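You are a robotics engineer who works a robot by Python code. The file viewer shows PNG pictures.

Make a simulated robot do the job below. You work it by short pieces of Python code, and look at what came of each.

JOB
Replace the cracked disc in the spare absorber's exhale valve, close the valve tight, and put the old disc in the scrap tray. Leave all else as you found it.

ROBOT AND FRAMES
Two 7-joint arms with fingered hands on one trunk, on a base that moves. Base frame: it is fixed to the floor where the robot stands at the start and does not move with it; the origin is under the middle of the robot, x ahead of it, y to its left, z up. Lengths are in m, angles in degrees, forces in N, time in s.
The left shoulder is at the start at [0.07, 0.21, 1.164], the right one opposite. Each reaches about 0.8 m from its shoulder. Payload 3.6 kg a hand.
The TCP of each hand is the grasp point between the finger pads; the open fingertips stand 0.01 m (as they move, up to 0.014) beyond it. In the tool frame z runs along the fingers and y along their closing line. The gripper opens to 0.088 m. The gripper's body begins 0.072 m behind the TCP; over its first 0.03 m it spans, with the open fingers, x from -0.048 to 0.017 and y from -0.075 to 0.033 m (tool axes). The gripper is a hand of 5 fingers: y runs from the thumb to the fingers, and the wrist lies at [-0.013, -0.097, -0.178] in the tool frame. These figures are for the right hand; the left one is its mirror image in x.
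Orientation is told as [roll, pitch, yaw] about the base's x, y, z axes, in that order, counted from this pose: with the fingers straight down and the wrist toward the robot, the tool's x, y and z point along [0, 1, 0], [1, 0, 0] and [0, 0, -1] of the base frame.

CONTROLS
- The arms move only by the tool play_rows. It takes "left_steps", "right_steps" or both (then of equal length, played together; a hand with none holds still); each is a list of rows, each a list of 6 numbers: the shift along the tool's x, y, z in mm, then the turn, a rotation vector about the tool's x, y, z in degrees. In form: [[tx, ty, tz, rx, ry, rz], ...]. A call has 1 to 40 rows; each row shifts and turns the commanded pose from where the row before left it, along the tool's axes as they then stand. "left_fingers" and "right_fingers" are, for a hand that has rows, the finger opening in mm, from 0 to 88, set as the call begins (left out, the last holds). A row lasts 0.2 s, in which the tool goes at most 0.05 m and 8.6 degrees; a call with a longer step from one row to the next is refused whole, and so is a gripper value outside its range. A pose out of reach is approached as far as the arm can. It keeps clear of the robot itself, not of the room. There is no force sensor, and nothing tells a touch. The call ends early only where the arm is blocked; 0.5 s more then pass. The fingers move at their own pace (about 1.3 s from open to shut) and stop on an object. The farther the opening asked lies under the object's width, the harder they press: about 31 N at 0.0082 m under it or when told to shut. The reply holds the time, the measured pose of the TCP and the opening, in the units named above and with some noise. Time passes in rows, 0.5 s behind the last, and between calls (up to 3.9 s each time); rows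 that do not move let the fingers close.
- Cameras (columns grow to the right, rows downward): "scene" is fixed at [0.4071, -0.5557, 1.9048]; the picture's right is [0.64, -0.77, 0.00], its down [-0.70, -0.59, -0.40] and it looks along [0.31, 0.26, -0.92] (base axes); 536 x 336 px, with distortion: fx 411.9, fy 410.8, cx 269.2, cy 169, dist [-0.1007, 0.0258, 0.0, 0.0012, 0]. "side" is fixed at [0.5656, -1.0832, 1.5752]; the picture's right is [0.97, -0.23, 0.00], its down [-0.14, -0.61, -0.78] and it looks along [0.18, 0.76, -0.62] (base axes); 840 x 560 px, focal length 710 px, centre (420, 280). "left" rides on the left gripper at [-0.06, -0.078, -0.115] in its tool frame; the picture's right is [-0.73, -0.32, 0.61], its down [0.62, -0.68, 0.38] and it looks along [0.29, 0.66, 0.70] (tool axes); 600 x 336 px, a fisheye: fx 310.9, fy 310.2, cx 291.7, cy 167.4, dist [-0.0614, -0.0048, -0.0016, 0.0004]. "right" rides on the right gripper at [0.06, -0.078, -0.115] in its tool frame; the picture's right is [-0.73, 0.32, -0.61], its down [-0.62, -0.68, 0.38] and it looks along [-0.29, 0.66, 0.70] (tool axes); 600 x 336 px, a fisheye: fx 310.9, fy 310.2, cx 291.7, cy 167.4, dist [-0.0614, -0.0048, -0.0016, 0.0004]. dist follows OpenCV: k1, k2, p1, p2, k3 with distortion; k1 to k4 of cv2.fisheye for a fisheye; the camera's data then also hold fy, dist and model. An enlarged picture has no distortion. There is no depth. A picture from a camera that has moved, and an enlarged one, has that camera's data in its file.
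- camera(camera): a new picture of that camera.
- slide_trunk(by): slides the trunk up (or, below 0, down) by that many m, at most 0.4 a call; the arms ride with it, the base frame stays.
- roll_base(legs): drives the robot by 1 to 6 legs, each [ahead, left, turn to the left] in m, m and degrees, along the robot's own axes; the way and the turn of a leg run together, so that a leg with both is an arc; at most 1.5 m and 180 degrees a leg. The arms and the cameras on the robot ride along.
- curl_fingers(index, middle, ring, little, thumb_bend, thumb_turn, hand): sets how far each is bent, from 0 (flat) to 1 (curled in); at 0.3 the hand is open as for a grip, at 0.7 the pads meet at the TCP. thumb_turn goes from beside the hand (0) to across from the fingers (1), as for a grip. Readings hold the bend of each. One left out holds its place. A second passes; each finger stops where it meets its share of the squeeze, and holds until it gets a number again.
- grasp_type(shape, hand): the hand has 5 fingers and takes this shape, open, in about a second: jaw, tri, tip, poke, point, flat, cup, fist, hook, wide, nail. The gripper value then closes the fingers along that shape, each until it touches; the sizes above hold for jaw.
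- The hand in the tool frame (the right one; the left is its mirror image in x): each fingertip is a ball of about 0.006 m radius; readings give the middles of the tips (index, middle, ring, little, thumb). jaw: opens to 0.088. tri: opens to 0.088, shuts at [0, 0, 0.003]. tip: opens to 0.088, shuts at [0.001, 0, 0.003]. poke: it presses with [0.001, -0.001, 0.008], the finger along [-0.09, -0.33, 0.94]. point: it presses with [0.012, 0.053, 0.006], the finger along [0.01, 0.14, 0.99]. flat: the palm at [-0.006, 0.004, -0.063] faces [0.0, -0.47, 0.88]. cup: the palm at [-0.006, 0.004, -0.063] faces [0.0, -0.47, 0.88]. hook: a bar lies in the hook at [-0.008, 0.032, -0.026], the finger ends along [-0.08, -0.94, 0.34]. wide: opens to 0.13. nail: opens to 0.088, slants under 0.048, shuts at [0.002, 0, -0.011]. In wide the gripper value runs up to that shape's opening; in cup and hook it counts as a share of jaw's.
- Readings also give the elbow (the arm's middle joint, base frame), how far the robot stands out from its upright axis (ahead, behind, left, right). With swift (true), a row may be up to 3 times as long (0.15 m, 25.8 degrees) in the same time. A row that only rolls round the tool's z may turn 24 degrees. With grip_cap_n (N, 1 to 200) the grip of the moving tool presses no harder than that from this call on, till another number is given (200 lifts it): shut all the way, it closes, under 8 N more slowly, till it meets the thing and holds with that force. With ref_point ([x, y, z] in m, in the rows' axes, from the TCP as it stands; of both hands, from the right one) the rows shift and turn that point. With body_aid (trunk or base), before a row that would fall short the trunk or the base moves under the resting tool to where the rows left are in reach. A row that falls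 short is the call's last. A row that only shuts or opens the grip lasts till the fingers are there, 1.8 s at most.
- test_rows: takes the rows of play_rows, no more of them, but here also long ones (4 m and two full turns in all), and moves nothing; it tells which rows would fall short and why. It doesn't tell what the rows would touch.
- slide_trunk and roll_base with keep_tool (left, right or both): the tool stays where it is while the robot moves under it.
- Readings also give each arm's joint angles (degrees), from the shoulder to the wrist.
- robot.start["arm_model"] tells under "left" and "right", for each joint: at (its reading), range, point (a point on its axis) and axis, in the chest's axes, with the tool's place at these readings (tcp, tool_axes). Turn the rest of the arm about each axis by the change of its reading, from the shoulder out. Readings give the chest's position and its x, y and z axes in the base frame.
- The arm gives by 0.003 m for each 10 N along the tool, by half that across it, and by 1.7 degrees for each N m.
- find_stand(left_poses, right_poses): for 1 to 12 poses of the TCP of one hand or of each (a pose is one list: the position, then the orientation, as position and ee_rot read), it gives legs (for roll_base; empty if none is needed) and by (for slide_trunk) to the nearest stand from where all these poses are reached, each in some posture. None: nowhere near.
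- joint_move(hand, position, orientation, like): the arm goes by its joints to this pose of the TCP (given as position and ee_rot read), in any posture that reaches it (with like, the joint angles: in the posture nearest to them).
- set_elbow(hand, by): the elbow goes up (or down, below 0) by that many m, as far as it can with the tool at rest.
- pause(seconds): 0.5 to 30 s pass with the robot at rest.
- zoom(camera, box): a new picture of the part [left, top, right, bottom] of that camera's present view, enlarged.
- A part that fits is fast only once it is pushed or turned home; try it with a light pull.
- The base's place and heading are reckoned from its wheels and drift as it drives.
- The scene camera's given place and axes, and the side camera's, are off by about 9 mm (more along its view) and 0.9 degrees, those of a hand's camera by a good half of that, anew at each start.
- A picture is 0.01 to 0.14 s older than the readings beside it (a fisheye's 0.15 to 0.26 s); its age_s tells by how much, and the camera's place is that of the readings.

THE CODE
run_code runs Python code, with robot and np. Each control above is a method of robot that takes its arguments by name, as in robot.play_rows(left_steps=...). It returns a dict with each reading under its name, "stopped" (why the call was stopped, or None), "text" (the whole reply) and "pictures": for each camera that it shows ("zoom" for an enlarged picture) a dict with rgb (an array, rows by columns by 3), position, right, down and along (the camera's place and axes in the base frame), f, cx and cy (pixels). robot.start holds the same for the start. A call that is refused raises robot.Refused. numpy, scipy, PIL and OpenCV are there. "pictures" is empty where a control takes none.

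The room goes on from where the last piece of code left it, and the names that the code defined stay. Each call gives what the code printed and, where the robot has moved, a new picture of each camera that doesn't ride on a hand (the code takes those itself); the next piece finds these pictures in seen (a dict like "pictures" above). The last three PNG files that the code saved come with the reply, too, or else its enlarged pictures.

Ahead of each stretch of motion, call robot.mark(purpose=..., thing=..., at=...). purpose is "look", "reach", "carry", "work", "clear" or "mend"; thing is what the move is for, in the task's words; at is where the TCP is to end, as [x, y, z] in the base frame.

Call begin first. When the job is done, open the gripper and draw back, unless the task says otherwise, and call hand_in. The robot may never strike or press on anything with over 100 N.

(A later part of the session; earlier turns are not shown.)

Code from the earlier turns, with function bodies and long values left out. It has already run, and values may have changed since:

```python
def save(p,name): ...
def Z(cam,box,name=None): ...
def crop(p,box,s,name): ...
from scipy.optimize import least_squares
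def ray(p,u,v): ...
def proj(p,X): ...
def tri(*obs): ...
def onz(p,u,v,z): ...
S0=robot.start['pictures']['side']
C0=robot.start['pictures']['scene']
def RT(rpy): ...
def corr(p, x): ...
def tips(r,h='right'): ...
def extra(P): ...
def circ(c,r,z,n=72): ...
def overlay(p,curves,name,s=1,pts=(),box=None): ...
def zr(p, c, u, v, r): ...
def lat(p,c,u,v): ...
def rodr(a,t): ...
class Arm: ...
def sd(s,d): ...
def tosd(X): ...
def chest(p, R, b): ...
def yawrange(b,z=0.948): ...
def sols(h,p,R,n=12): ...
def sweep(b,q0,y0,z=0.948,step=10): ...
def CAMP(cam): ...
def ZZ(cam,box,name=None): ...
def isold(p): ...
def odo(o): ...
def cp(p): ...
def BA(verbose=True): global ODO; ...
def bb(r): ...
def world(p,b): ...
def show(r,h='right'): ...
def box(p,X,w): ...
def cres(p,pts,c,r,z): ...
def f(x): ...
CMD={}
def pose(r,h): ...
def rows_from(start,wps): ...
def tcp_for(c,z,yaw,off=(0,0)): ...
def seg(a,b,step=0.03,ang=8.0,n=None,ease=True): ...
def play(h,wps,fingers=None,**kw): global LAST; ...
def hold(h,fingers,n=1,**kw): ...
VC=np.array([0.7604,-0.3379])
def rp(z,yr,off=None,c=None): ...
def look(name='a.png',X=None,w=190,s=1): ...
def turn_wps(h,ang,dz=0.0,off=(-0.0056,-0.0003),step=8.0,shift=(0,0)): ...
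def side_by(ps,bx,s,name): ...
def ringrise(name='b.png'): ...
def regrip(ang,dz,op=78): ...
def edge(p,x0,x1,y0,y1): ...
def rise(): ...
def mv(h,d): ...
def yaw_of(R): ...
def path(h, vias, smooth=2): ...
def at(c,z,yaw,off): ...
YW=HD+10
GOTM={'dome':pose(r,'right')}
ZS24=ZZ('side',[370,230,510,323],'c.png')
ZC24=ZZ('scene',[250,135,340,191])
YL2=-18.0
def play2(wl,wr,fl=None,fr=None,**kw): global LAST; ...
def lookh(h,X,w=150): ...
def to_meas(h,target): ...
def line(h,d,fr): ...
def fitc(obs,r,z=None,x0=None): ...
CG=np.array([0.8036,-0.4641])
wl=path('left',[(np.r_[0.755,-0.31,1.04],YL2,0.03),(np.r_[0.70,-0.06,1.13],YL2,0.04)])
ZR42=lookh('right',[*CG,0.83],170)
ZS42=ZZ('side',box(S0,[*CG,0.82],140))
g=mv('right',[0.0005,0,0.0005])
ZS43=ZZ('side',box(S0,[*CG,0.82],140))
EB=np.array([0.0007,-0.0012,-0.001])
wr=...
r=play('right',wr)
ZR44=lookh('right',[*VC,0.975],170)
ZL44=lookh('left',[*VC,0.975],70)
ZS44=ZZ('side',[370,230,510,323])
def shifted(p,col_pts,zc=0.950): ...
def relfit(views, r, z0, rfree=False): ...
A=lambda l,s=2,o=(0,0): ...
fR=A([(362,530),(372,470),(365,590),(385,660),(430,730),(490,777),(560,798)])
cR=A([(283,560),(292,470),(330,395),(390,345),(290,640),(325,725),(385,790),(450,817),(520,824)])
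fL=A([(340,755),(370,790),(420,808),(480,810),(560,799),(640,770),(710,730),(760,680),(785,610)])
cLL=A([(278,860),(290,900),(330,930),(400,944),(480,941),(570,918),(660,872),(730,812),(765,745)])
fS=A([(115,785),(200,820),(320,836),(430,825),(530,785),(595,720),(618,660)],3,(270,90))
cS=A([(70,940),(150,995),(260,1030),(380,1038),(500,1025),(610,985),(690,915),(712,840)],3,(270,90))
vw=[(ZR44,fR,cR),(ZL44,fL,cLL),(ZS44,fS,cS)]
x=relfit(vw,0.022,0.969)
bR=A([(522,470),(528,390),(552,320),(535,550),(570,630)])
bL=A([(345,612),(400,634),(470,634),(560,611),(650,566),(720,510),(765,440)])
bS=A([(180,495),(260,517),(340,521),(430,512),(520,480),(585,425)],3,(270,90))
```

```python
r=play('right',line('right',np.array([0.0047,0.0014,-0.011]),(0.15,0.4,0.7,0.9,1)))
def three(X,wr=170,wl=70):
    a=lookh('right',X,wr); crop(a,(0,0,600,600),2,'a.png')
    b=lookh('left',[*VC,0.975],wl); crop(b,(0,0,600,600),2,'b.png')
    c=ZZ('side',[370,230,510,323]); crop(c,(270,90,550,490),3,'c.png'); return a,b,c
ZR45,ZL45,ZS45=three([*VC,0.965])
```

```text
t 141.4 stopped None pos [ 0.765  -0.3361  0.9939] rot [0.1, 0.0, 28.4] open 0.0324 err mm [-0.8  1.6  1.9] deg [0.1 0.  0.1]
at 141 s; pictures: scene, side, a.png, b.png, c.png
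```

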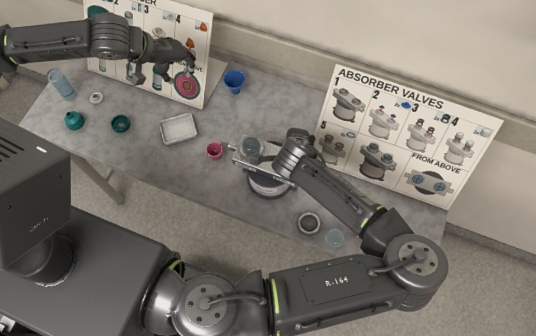

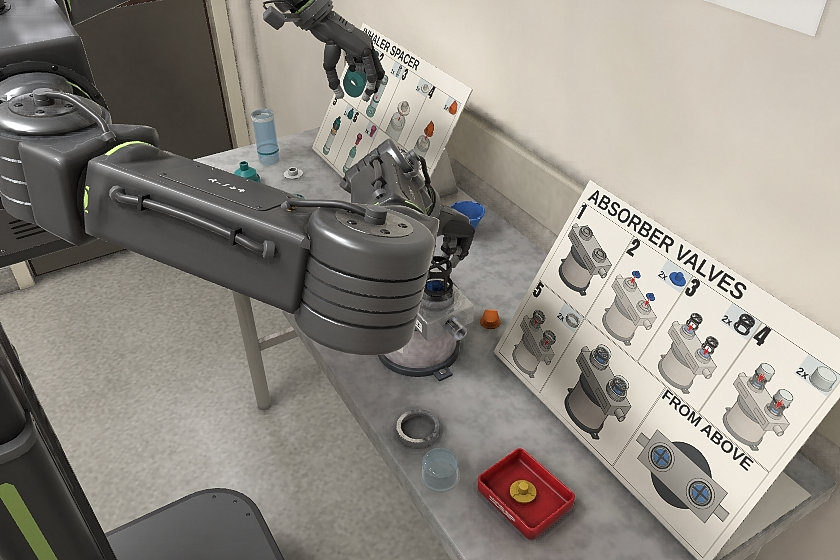

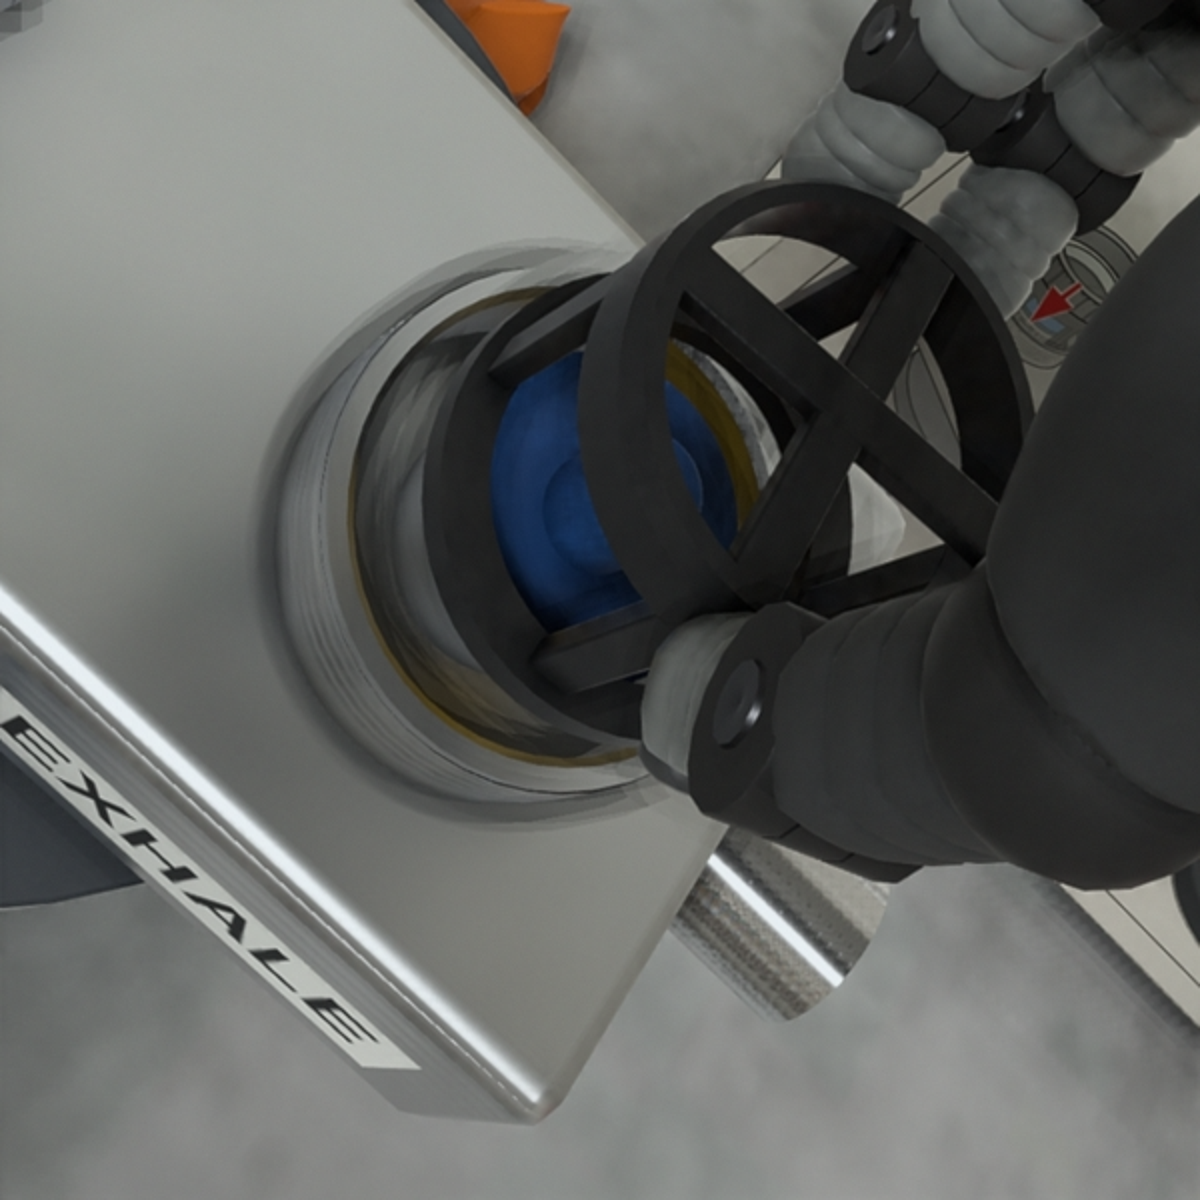

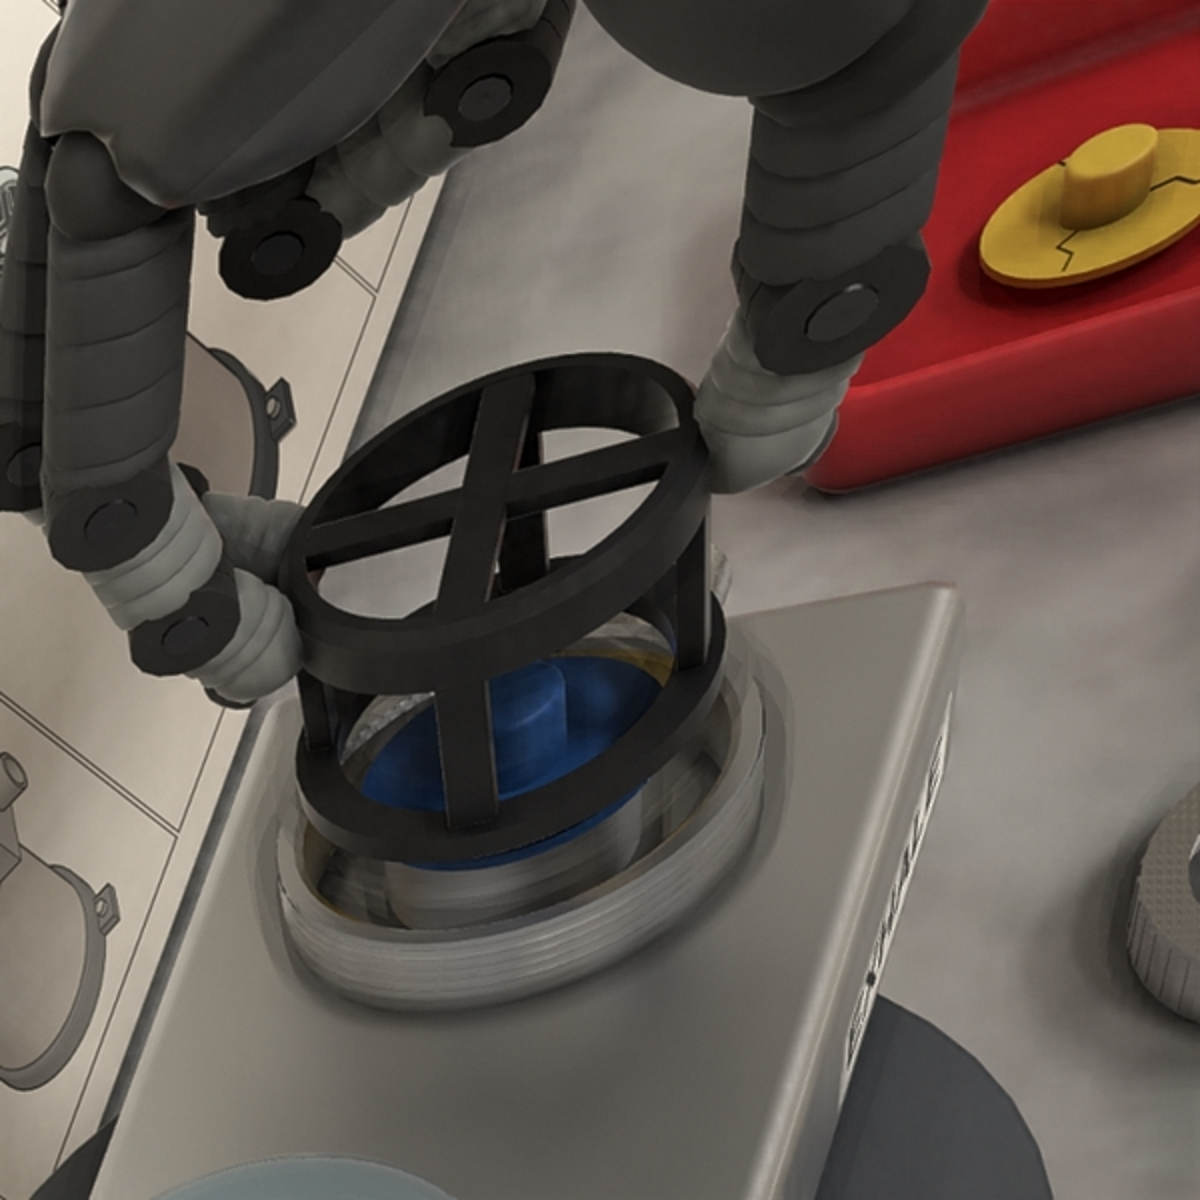

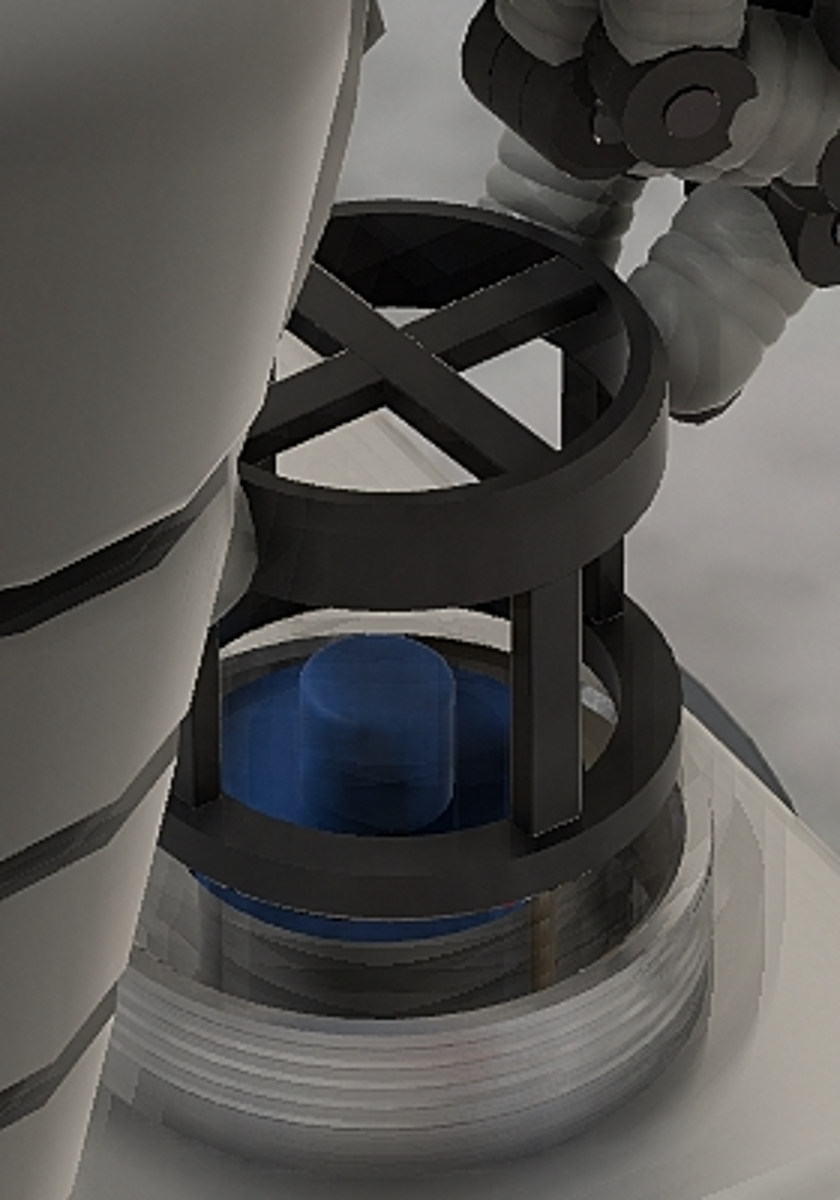

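```python
vw=[(ZR45,A([(422,500),(430,440),(428,560),(450,620),(495,685),(550,725),(620,742)]),A([(327,520),(337,435),(375,355),(435,300),(335,600),(372,690),(430,755),(500,787),(570,794)])),
(ZL45,A([(297,795),(320,830),(370,855),(440,863),(520,848),(600,815),(665,770),(710,715),(725,660)]),cLL-[1,0]),
(ZS45,A([(165,845),(250,895),(380,918),(490,908),(590,868),(655,805),(682,740)],3,(270,90)),cS)]
x=relfit(vw,0.0223,0.959); x=relfit(vw,0.0223,0.959,True)
```

```text
collar offsets [(array([0.4, 2. ]), 0.24), (array([-1.5,  0.4]), 0.27), (array([-1.1,  0.3]), 0.52)]
part - axis mm [ 1.02 -1.11] z,r [0.9601] rms 0.26
collar offsets [(array([0.4, 2. ]), 0.24), (array([-1.5,  0.4]), 0.27), (array([-1.1,  0.3]), 0.52)]
part - axis mm [ 1.01 -1.11] z,r [0.96   0.0223] rms 0.26
at 141 s; pictures: none, as the robot has not moved
```

```python
d=np.array([-0.0011,0.0009,0])
r=play('right',[mv('right',d+[0,0,dz]) for dz in(-0.001,-0.0035,-0.006,-0.0085,-0.011,-0.013)]); print(r['right_fingertips'])
ZR46,ZL46,ZS46=three([*VC,0.96])
```

```text
t 143.0 stopped None pos [ 0.7653 -0.3371  0.9787] rot [0.1, 0.0, 28.4] open 0.0321 err mm [ 0.6 -0.3 -0.3] deg [0.1 0.  0.1]
[[0.0081, 0.0192, 0.0044], [-0.0066, 0.0186, 0.0026], [-0.0203, -0.0032, -0.0544], [-0.0313, -0.0049, -0.0592], [-0.0001, -0.0283, 0.0032]]
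at 143 s; pictures: scene, side, a.png, b.png, c.png
```

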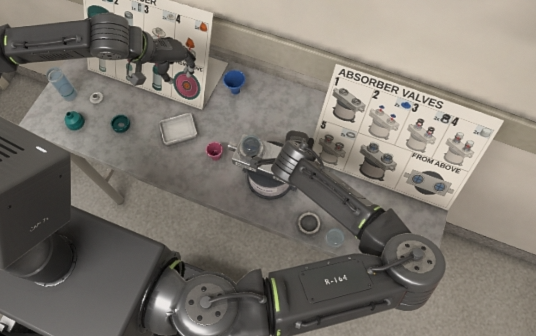

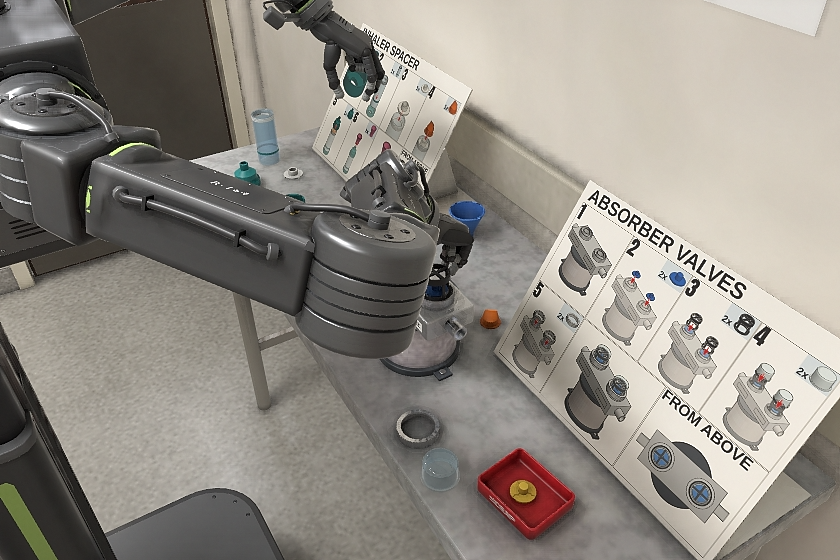

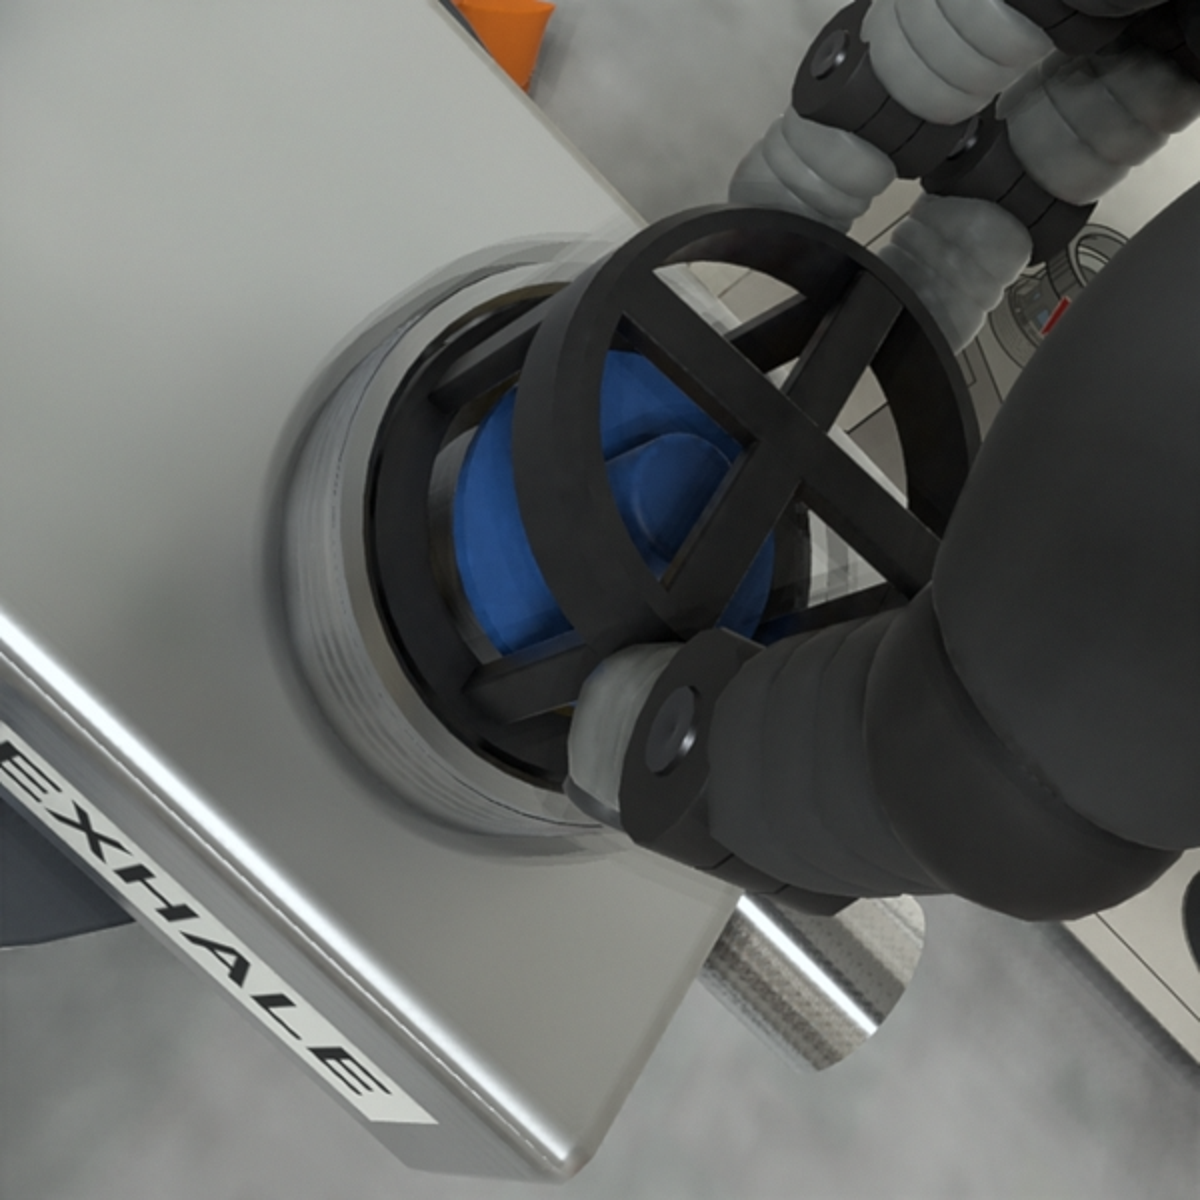

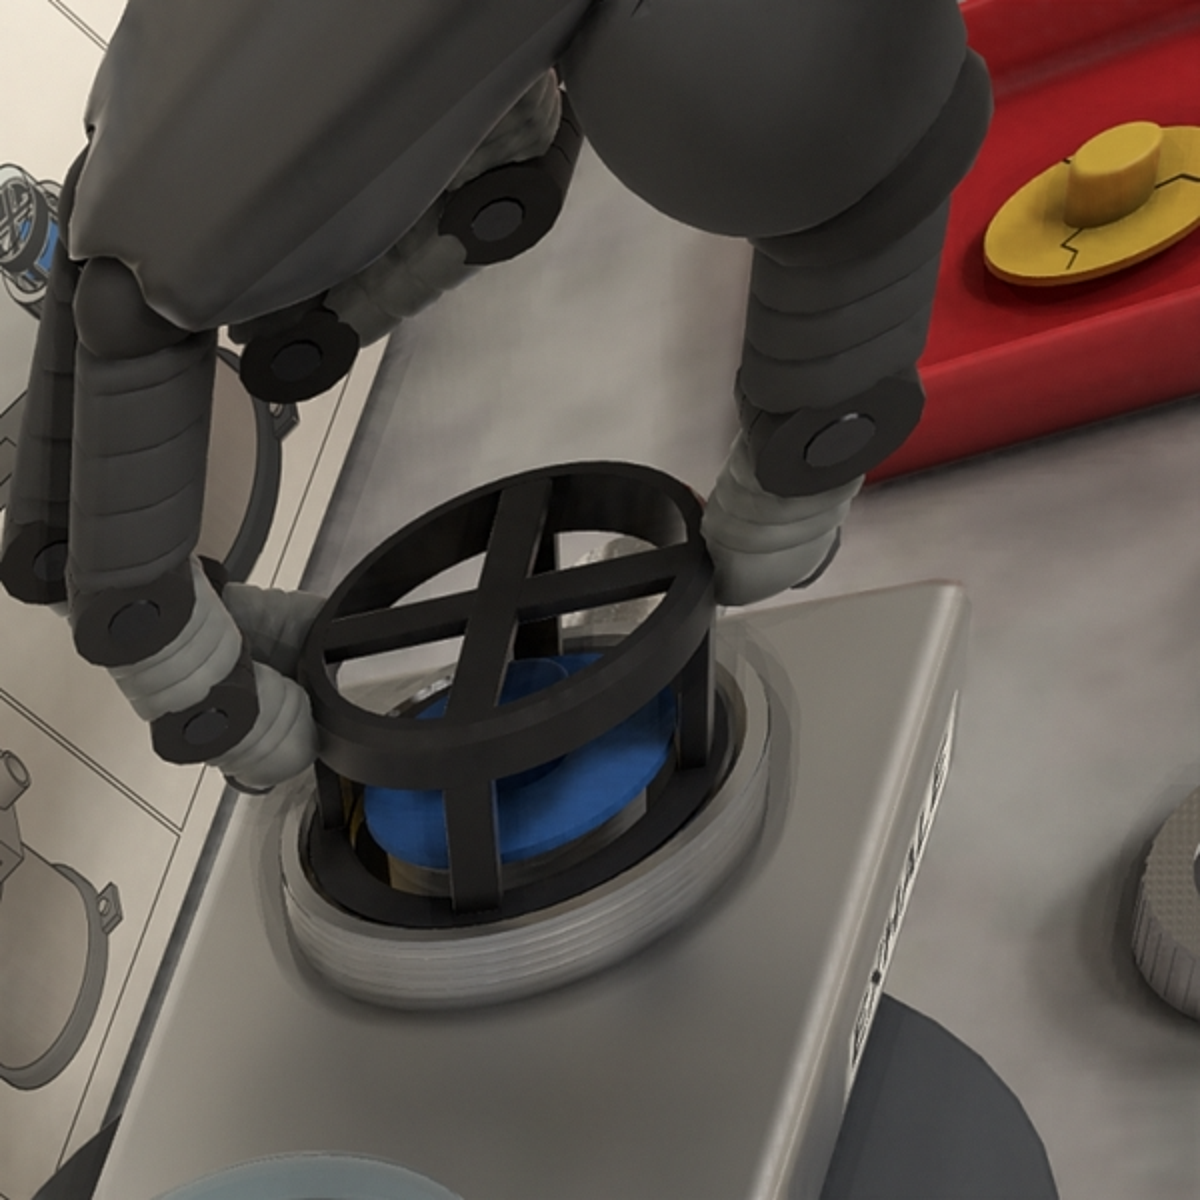

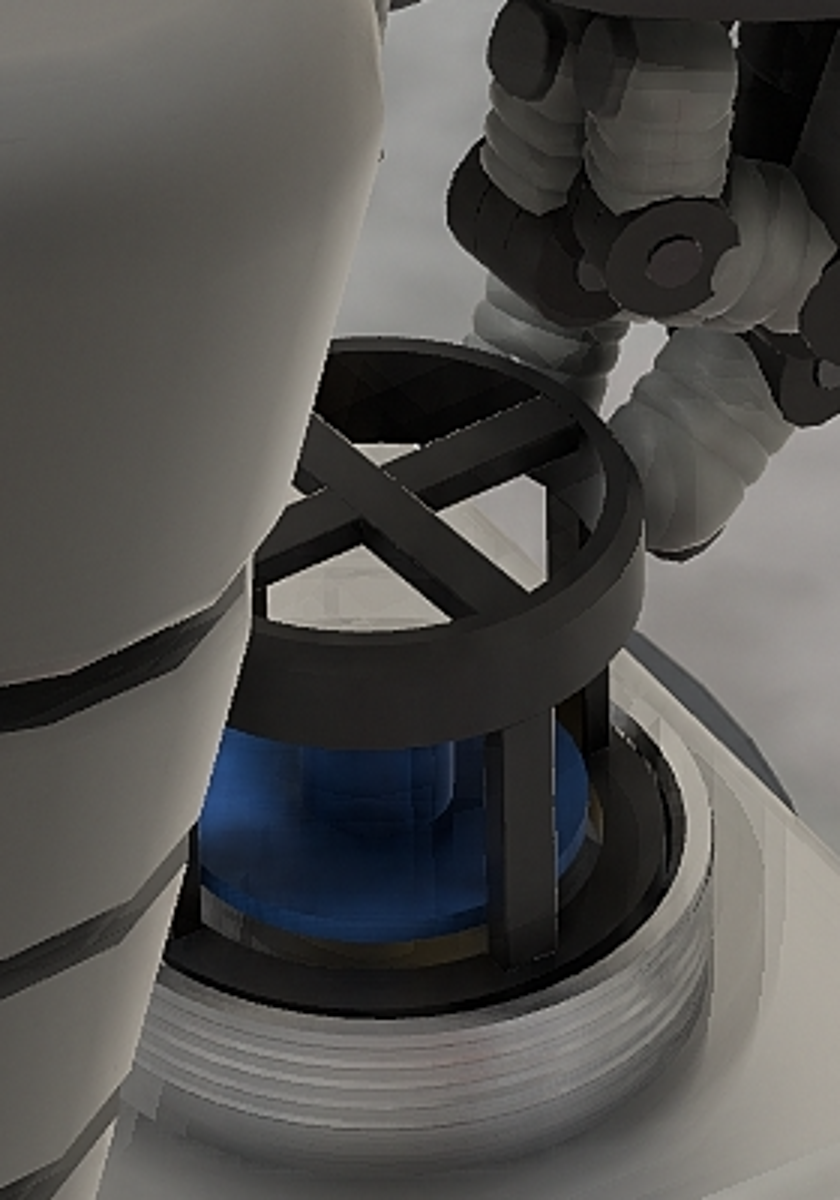

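```python
r=play('right',[mv('right',[0.0004*f,-0.0002*f,-0.0097*f]) for f in(0.3,0.6,0.85,1)])
ZS47a=ZZ('side',[370,230,510,323])
robot.mark(purpose='clear',thing='exhale valve cage',at=[float(x) for x in CMD['right'][0]])
r=hold('right',68,3)
ZS47=ZZ('side',[370,230,510,323]); side_by([ZS24,ZS47a,ZS47],(300,210,520,490),2,'a.png')
DM=onz(cp(S0),440,474,0.801)[:2]; print(DM)
ZS48=ZZ('side',box(S0,[*DM,0.815],140)); ZC48=ZZ('scene',box(C0,[*DM,0.815],90))
cv_=[circ(DM,0.0258,0.801),circ(DM,0.0235,0.828)]
overlay(ZS48,cv_,'b.png',3,box=(270,130,570,430)); overlay(ZC48,cv_,'c.png',4,box=(170,70,370,270))
```

```text
t 144.3 stopped None pos [ 0.7649 -0.3369  0.9711] rot [0.1, -0.1, 28.4] open 0.0324 err mm [-0.2  0.1  1.8] deg [ 0.1 -0.   0.1]
t 146.1 stopped None pos [ 0.7654 -0.336   0.97  ] rot [0.1, 0.0, 28.4] open 0.0693 err mm [0.3 1.  0.7] deg [0.1 0.  0.1]
[ 0.7169 -0.5304]
at 146 s; pictures: scene, side, a.png, b.png, c.png
```

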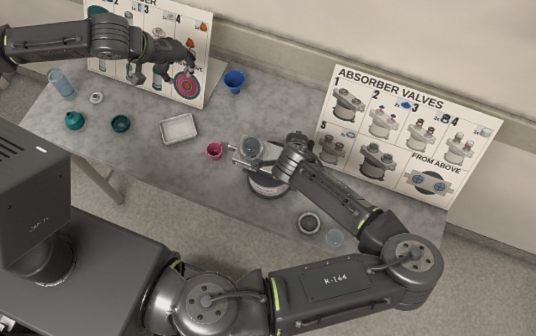

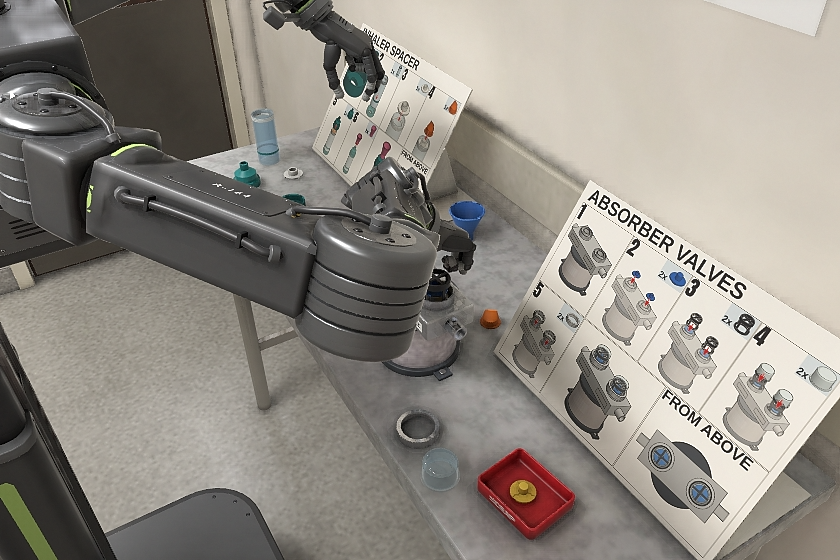

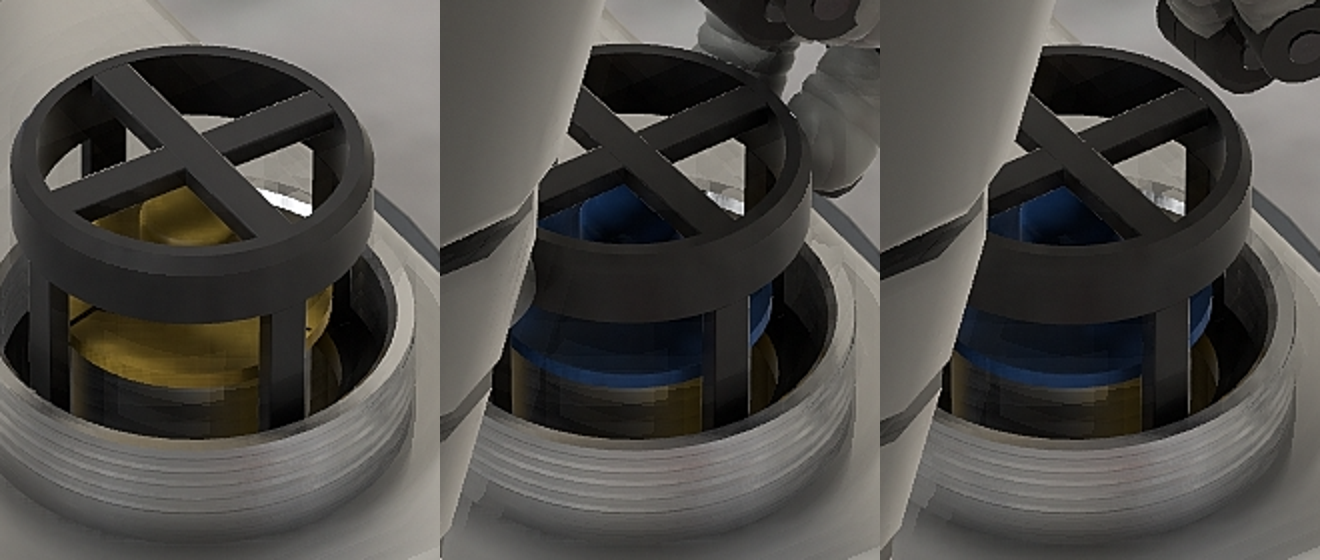

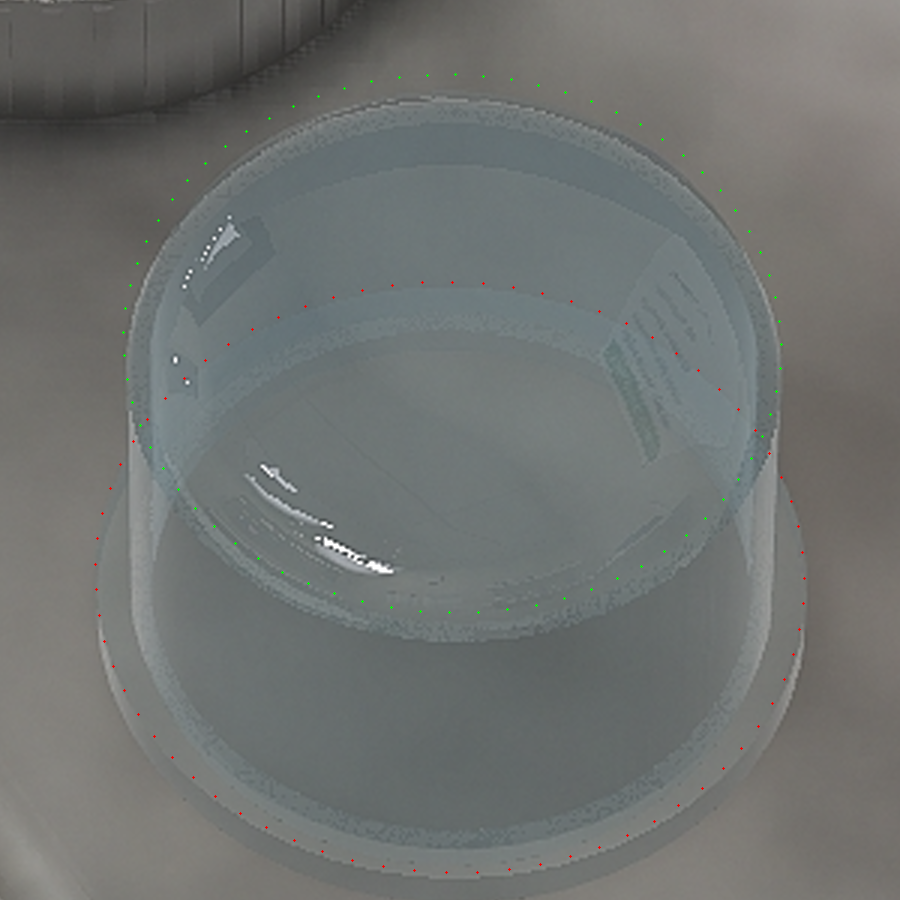

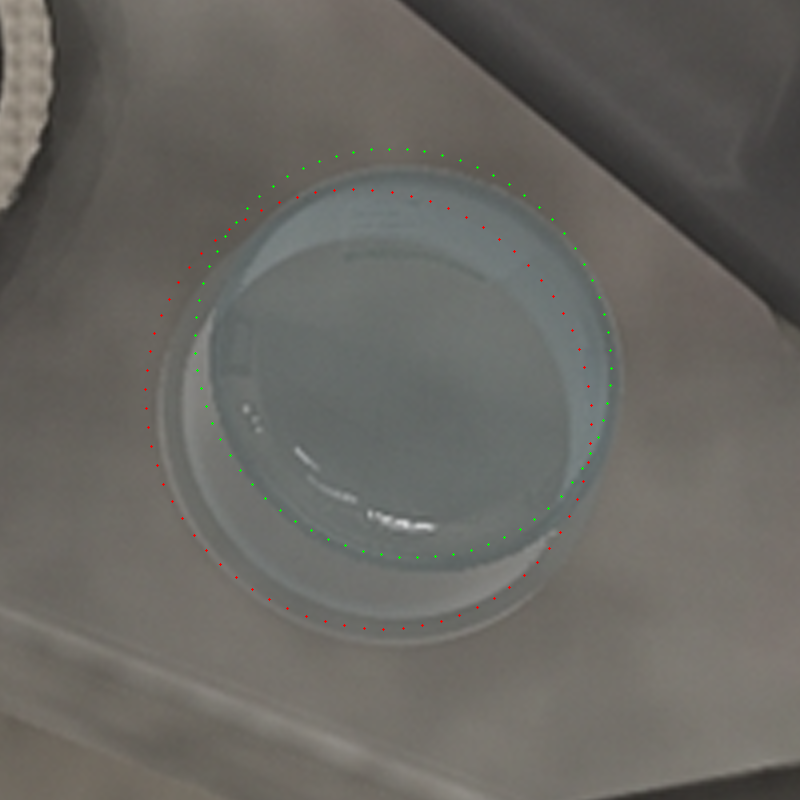

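```python
DM=np.array([0.7166,-0.5326])
robot.mark(purpose='reach',thing='exhale valve dome',at=[0.7166,-0.5326,0.823])
EB=np.array([0.0003,-0.0008,-0.001])
wr=path('right',[(np.r_[CMD['right'][0][:2],1.005],YW,0.02),(np.r_[sd(0.08,0.10),1.005],YW,0.035),(np.r_[sd(0.16,0.055),0.94],YW,0.04),(np.r_[DM,0.865]+EB,YW,0.04),(np.r_[DM,0.823]+EB,YW,0.014)])
r=play('right',wr)
ZR49=lookh('right',[*DM,0.82],170); overlay(ZR49,[circ(DM,0.0235,0.828),circ(DM,0.0258,0.801)],'a.png',2,pts=tips(r))
ZS49=ZZ('side',box(S0,[*DM,0.815],140)); overlay(ZS49,[],'b.png',1,pts=tips(r))
```

```text
t 149.5 stopped None pos [ 0.7154 -0.5323  0.8235] rot [0.1, 0.0, 28.4] open 0.0693 err mm [-1.5  1.1  1.5] deg [0.1 0.  0.1]
at 150 s; pictures: scene, side, a.png, b.png
```

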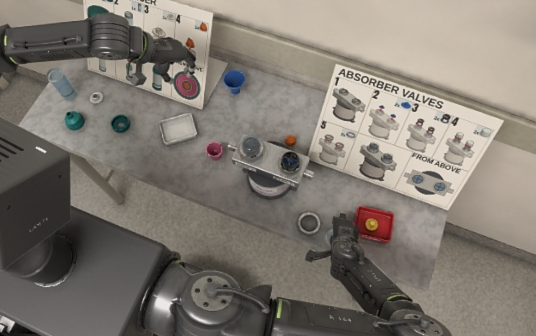

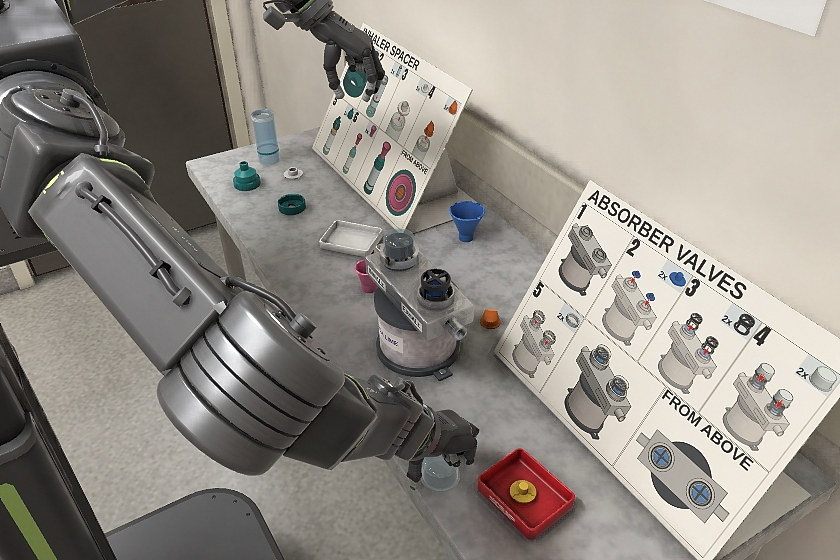

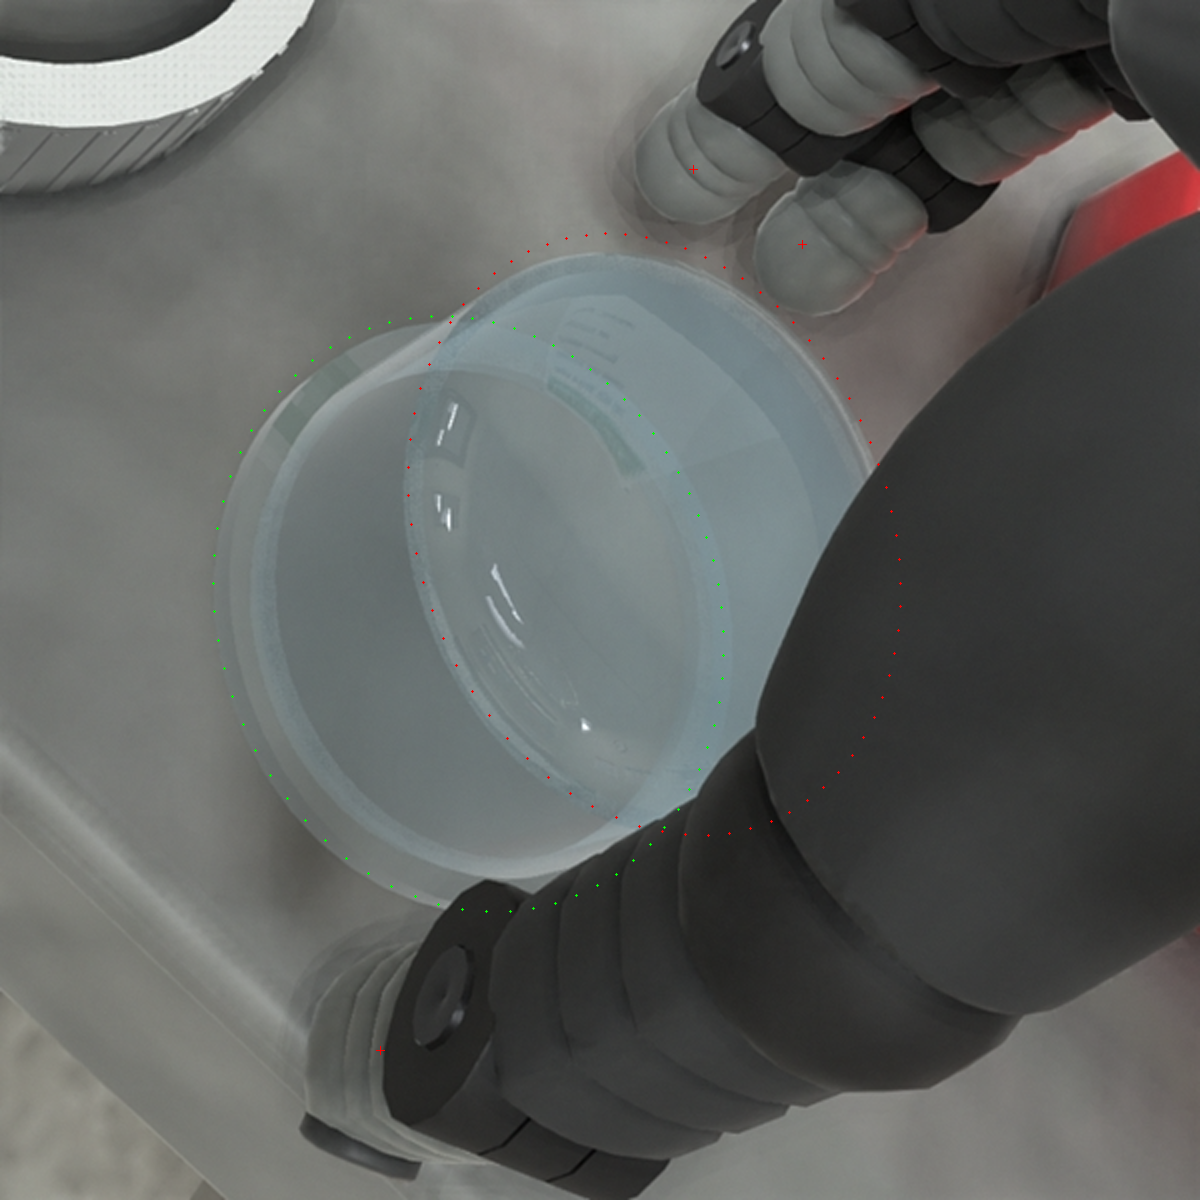

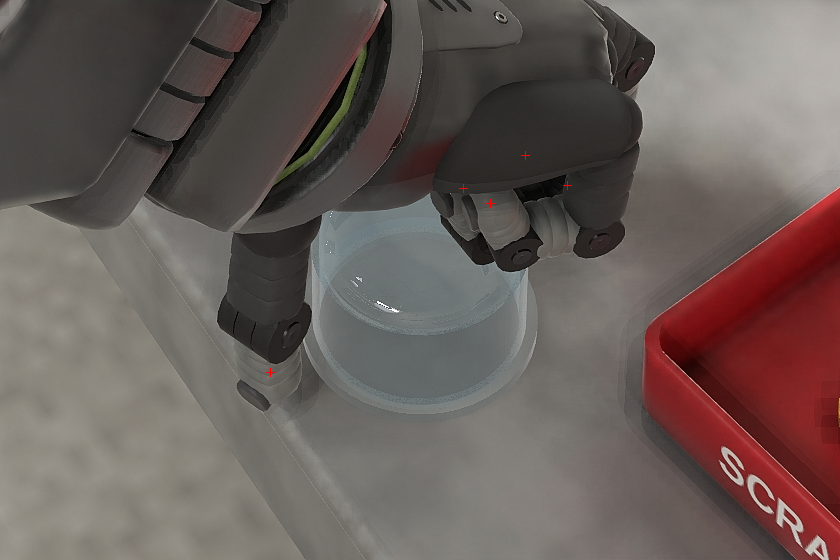

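```python
ZS50=ZZ('side',[370,230,510,323]); ZC50=ZZ('scene',[250,135,340,191]); side_by([ZC24,ZC50],(160,80,320,240),4,'d.png')
g=mv('right',[0.0008,0,-0.0005])
r=play('right',[g]*5,0,grip_cap_n=9); print(r['right_fingertips'])
assert 0.033<r['right_opening']<0.048
T=np.array(r['right_fingertips']); oy=(T[0,1]+T[1,1])/4+T[4,1]/2+0.0005; print('offset y',oy); ODm=(0,oy)
robot.mark(purpose='carry',thing='exhale valve dome',at=[0.7604,-0.3379,0.973])
EB=np.array([0.0005,-0.0008,-0.001])
wr=path('right',[(np.r_[DM,0.86],YW,0.02),(np.r_[sd(0.15,0.06),0.96],YW,0.04),(np.r_[sd(0.075,0.10),1.018],YW,0.035),(at(VC,1.016,YW,ODm)+EB,YW,0.03),(at(VC,1.002,YW,ODm)+EB,YW,0.008)])
r=play('right',wr); print(r['right_fingertips'])
ZR51,ZL51,ZS51=three([*VC,0.978])
```

```text
t 152.1 stopped None pos [ 0.7162 -0.533   0.8233] rot [0.1, 0.0, 28.4] open 0.0395 err mm [-1.5  0.4  1.8] deg [0.1 0.  0.1]
[[0.0078, 0.0239, 0.0028], [-0.0076, 0.0246, 0.0034], [-0.0209, -0.0058, -0.0524], [-0.0301, -0.0056, -0.0582], [0.0004, -0.0304, 0.0021]]
offset y -0.0025749999999999996
t 155.5 stopped None pos [ 0.7621 -0.3385  1.0024] rot [0.1, 0.0, 28.4] open 0.0387 err mm [-1.1 -1.   1.4] deg [0.1 0.  0.1]
[[0.007, 0.0229, 0.0031], [-0.0074, 0.0232, 0.0027], [-0.0213, -0.0031, -0.0556], [-0.0311, -0.0047, -0.0588], [0.0004, -0.0304, 0.0021]]
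at 155 s; pictures: scene, side, a.png, b.png, c.png
```

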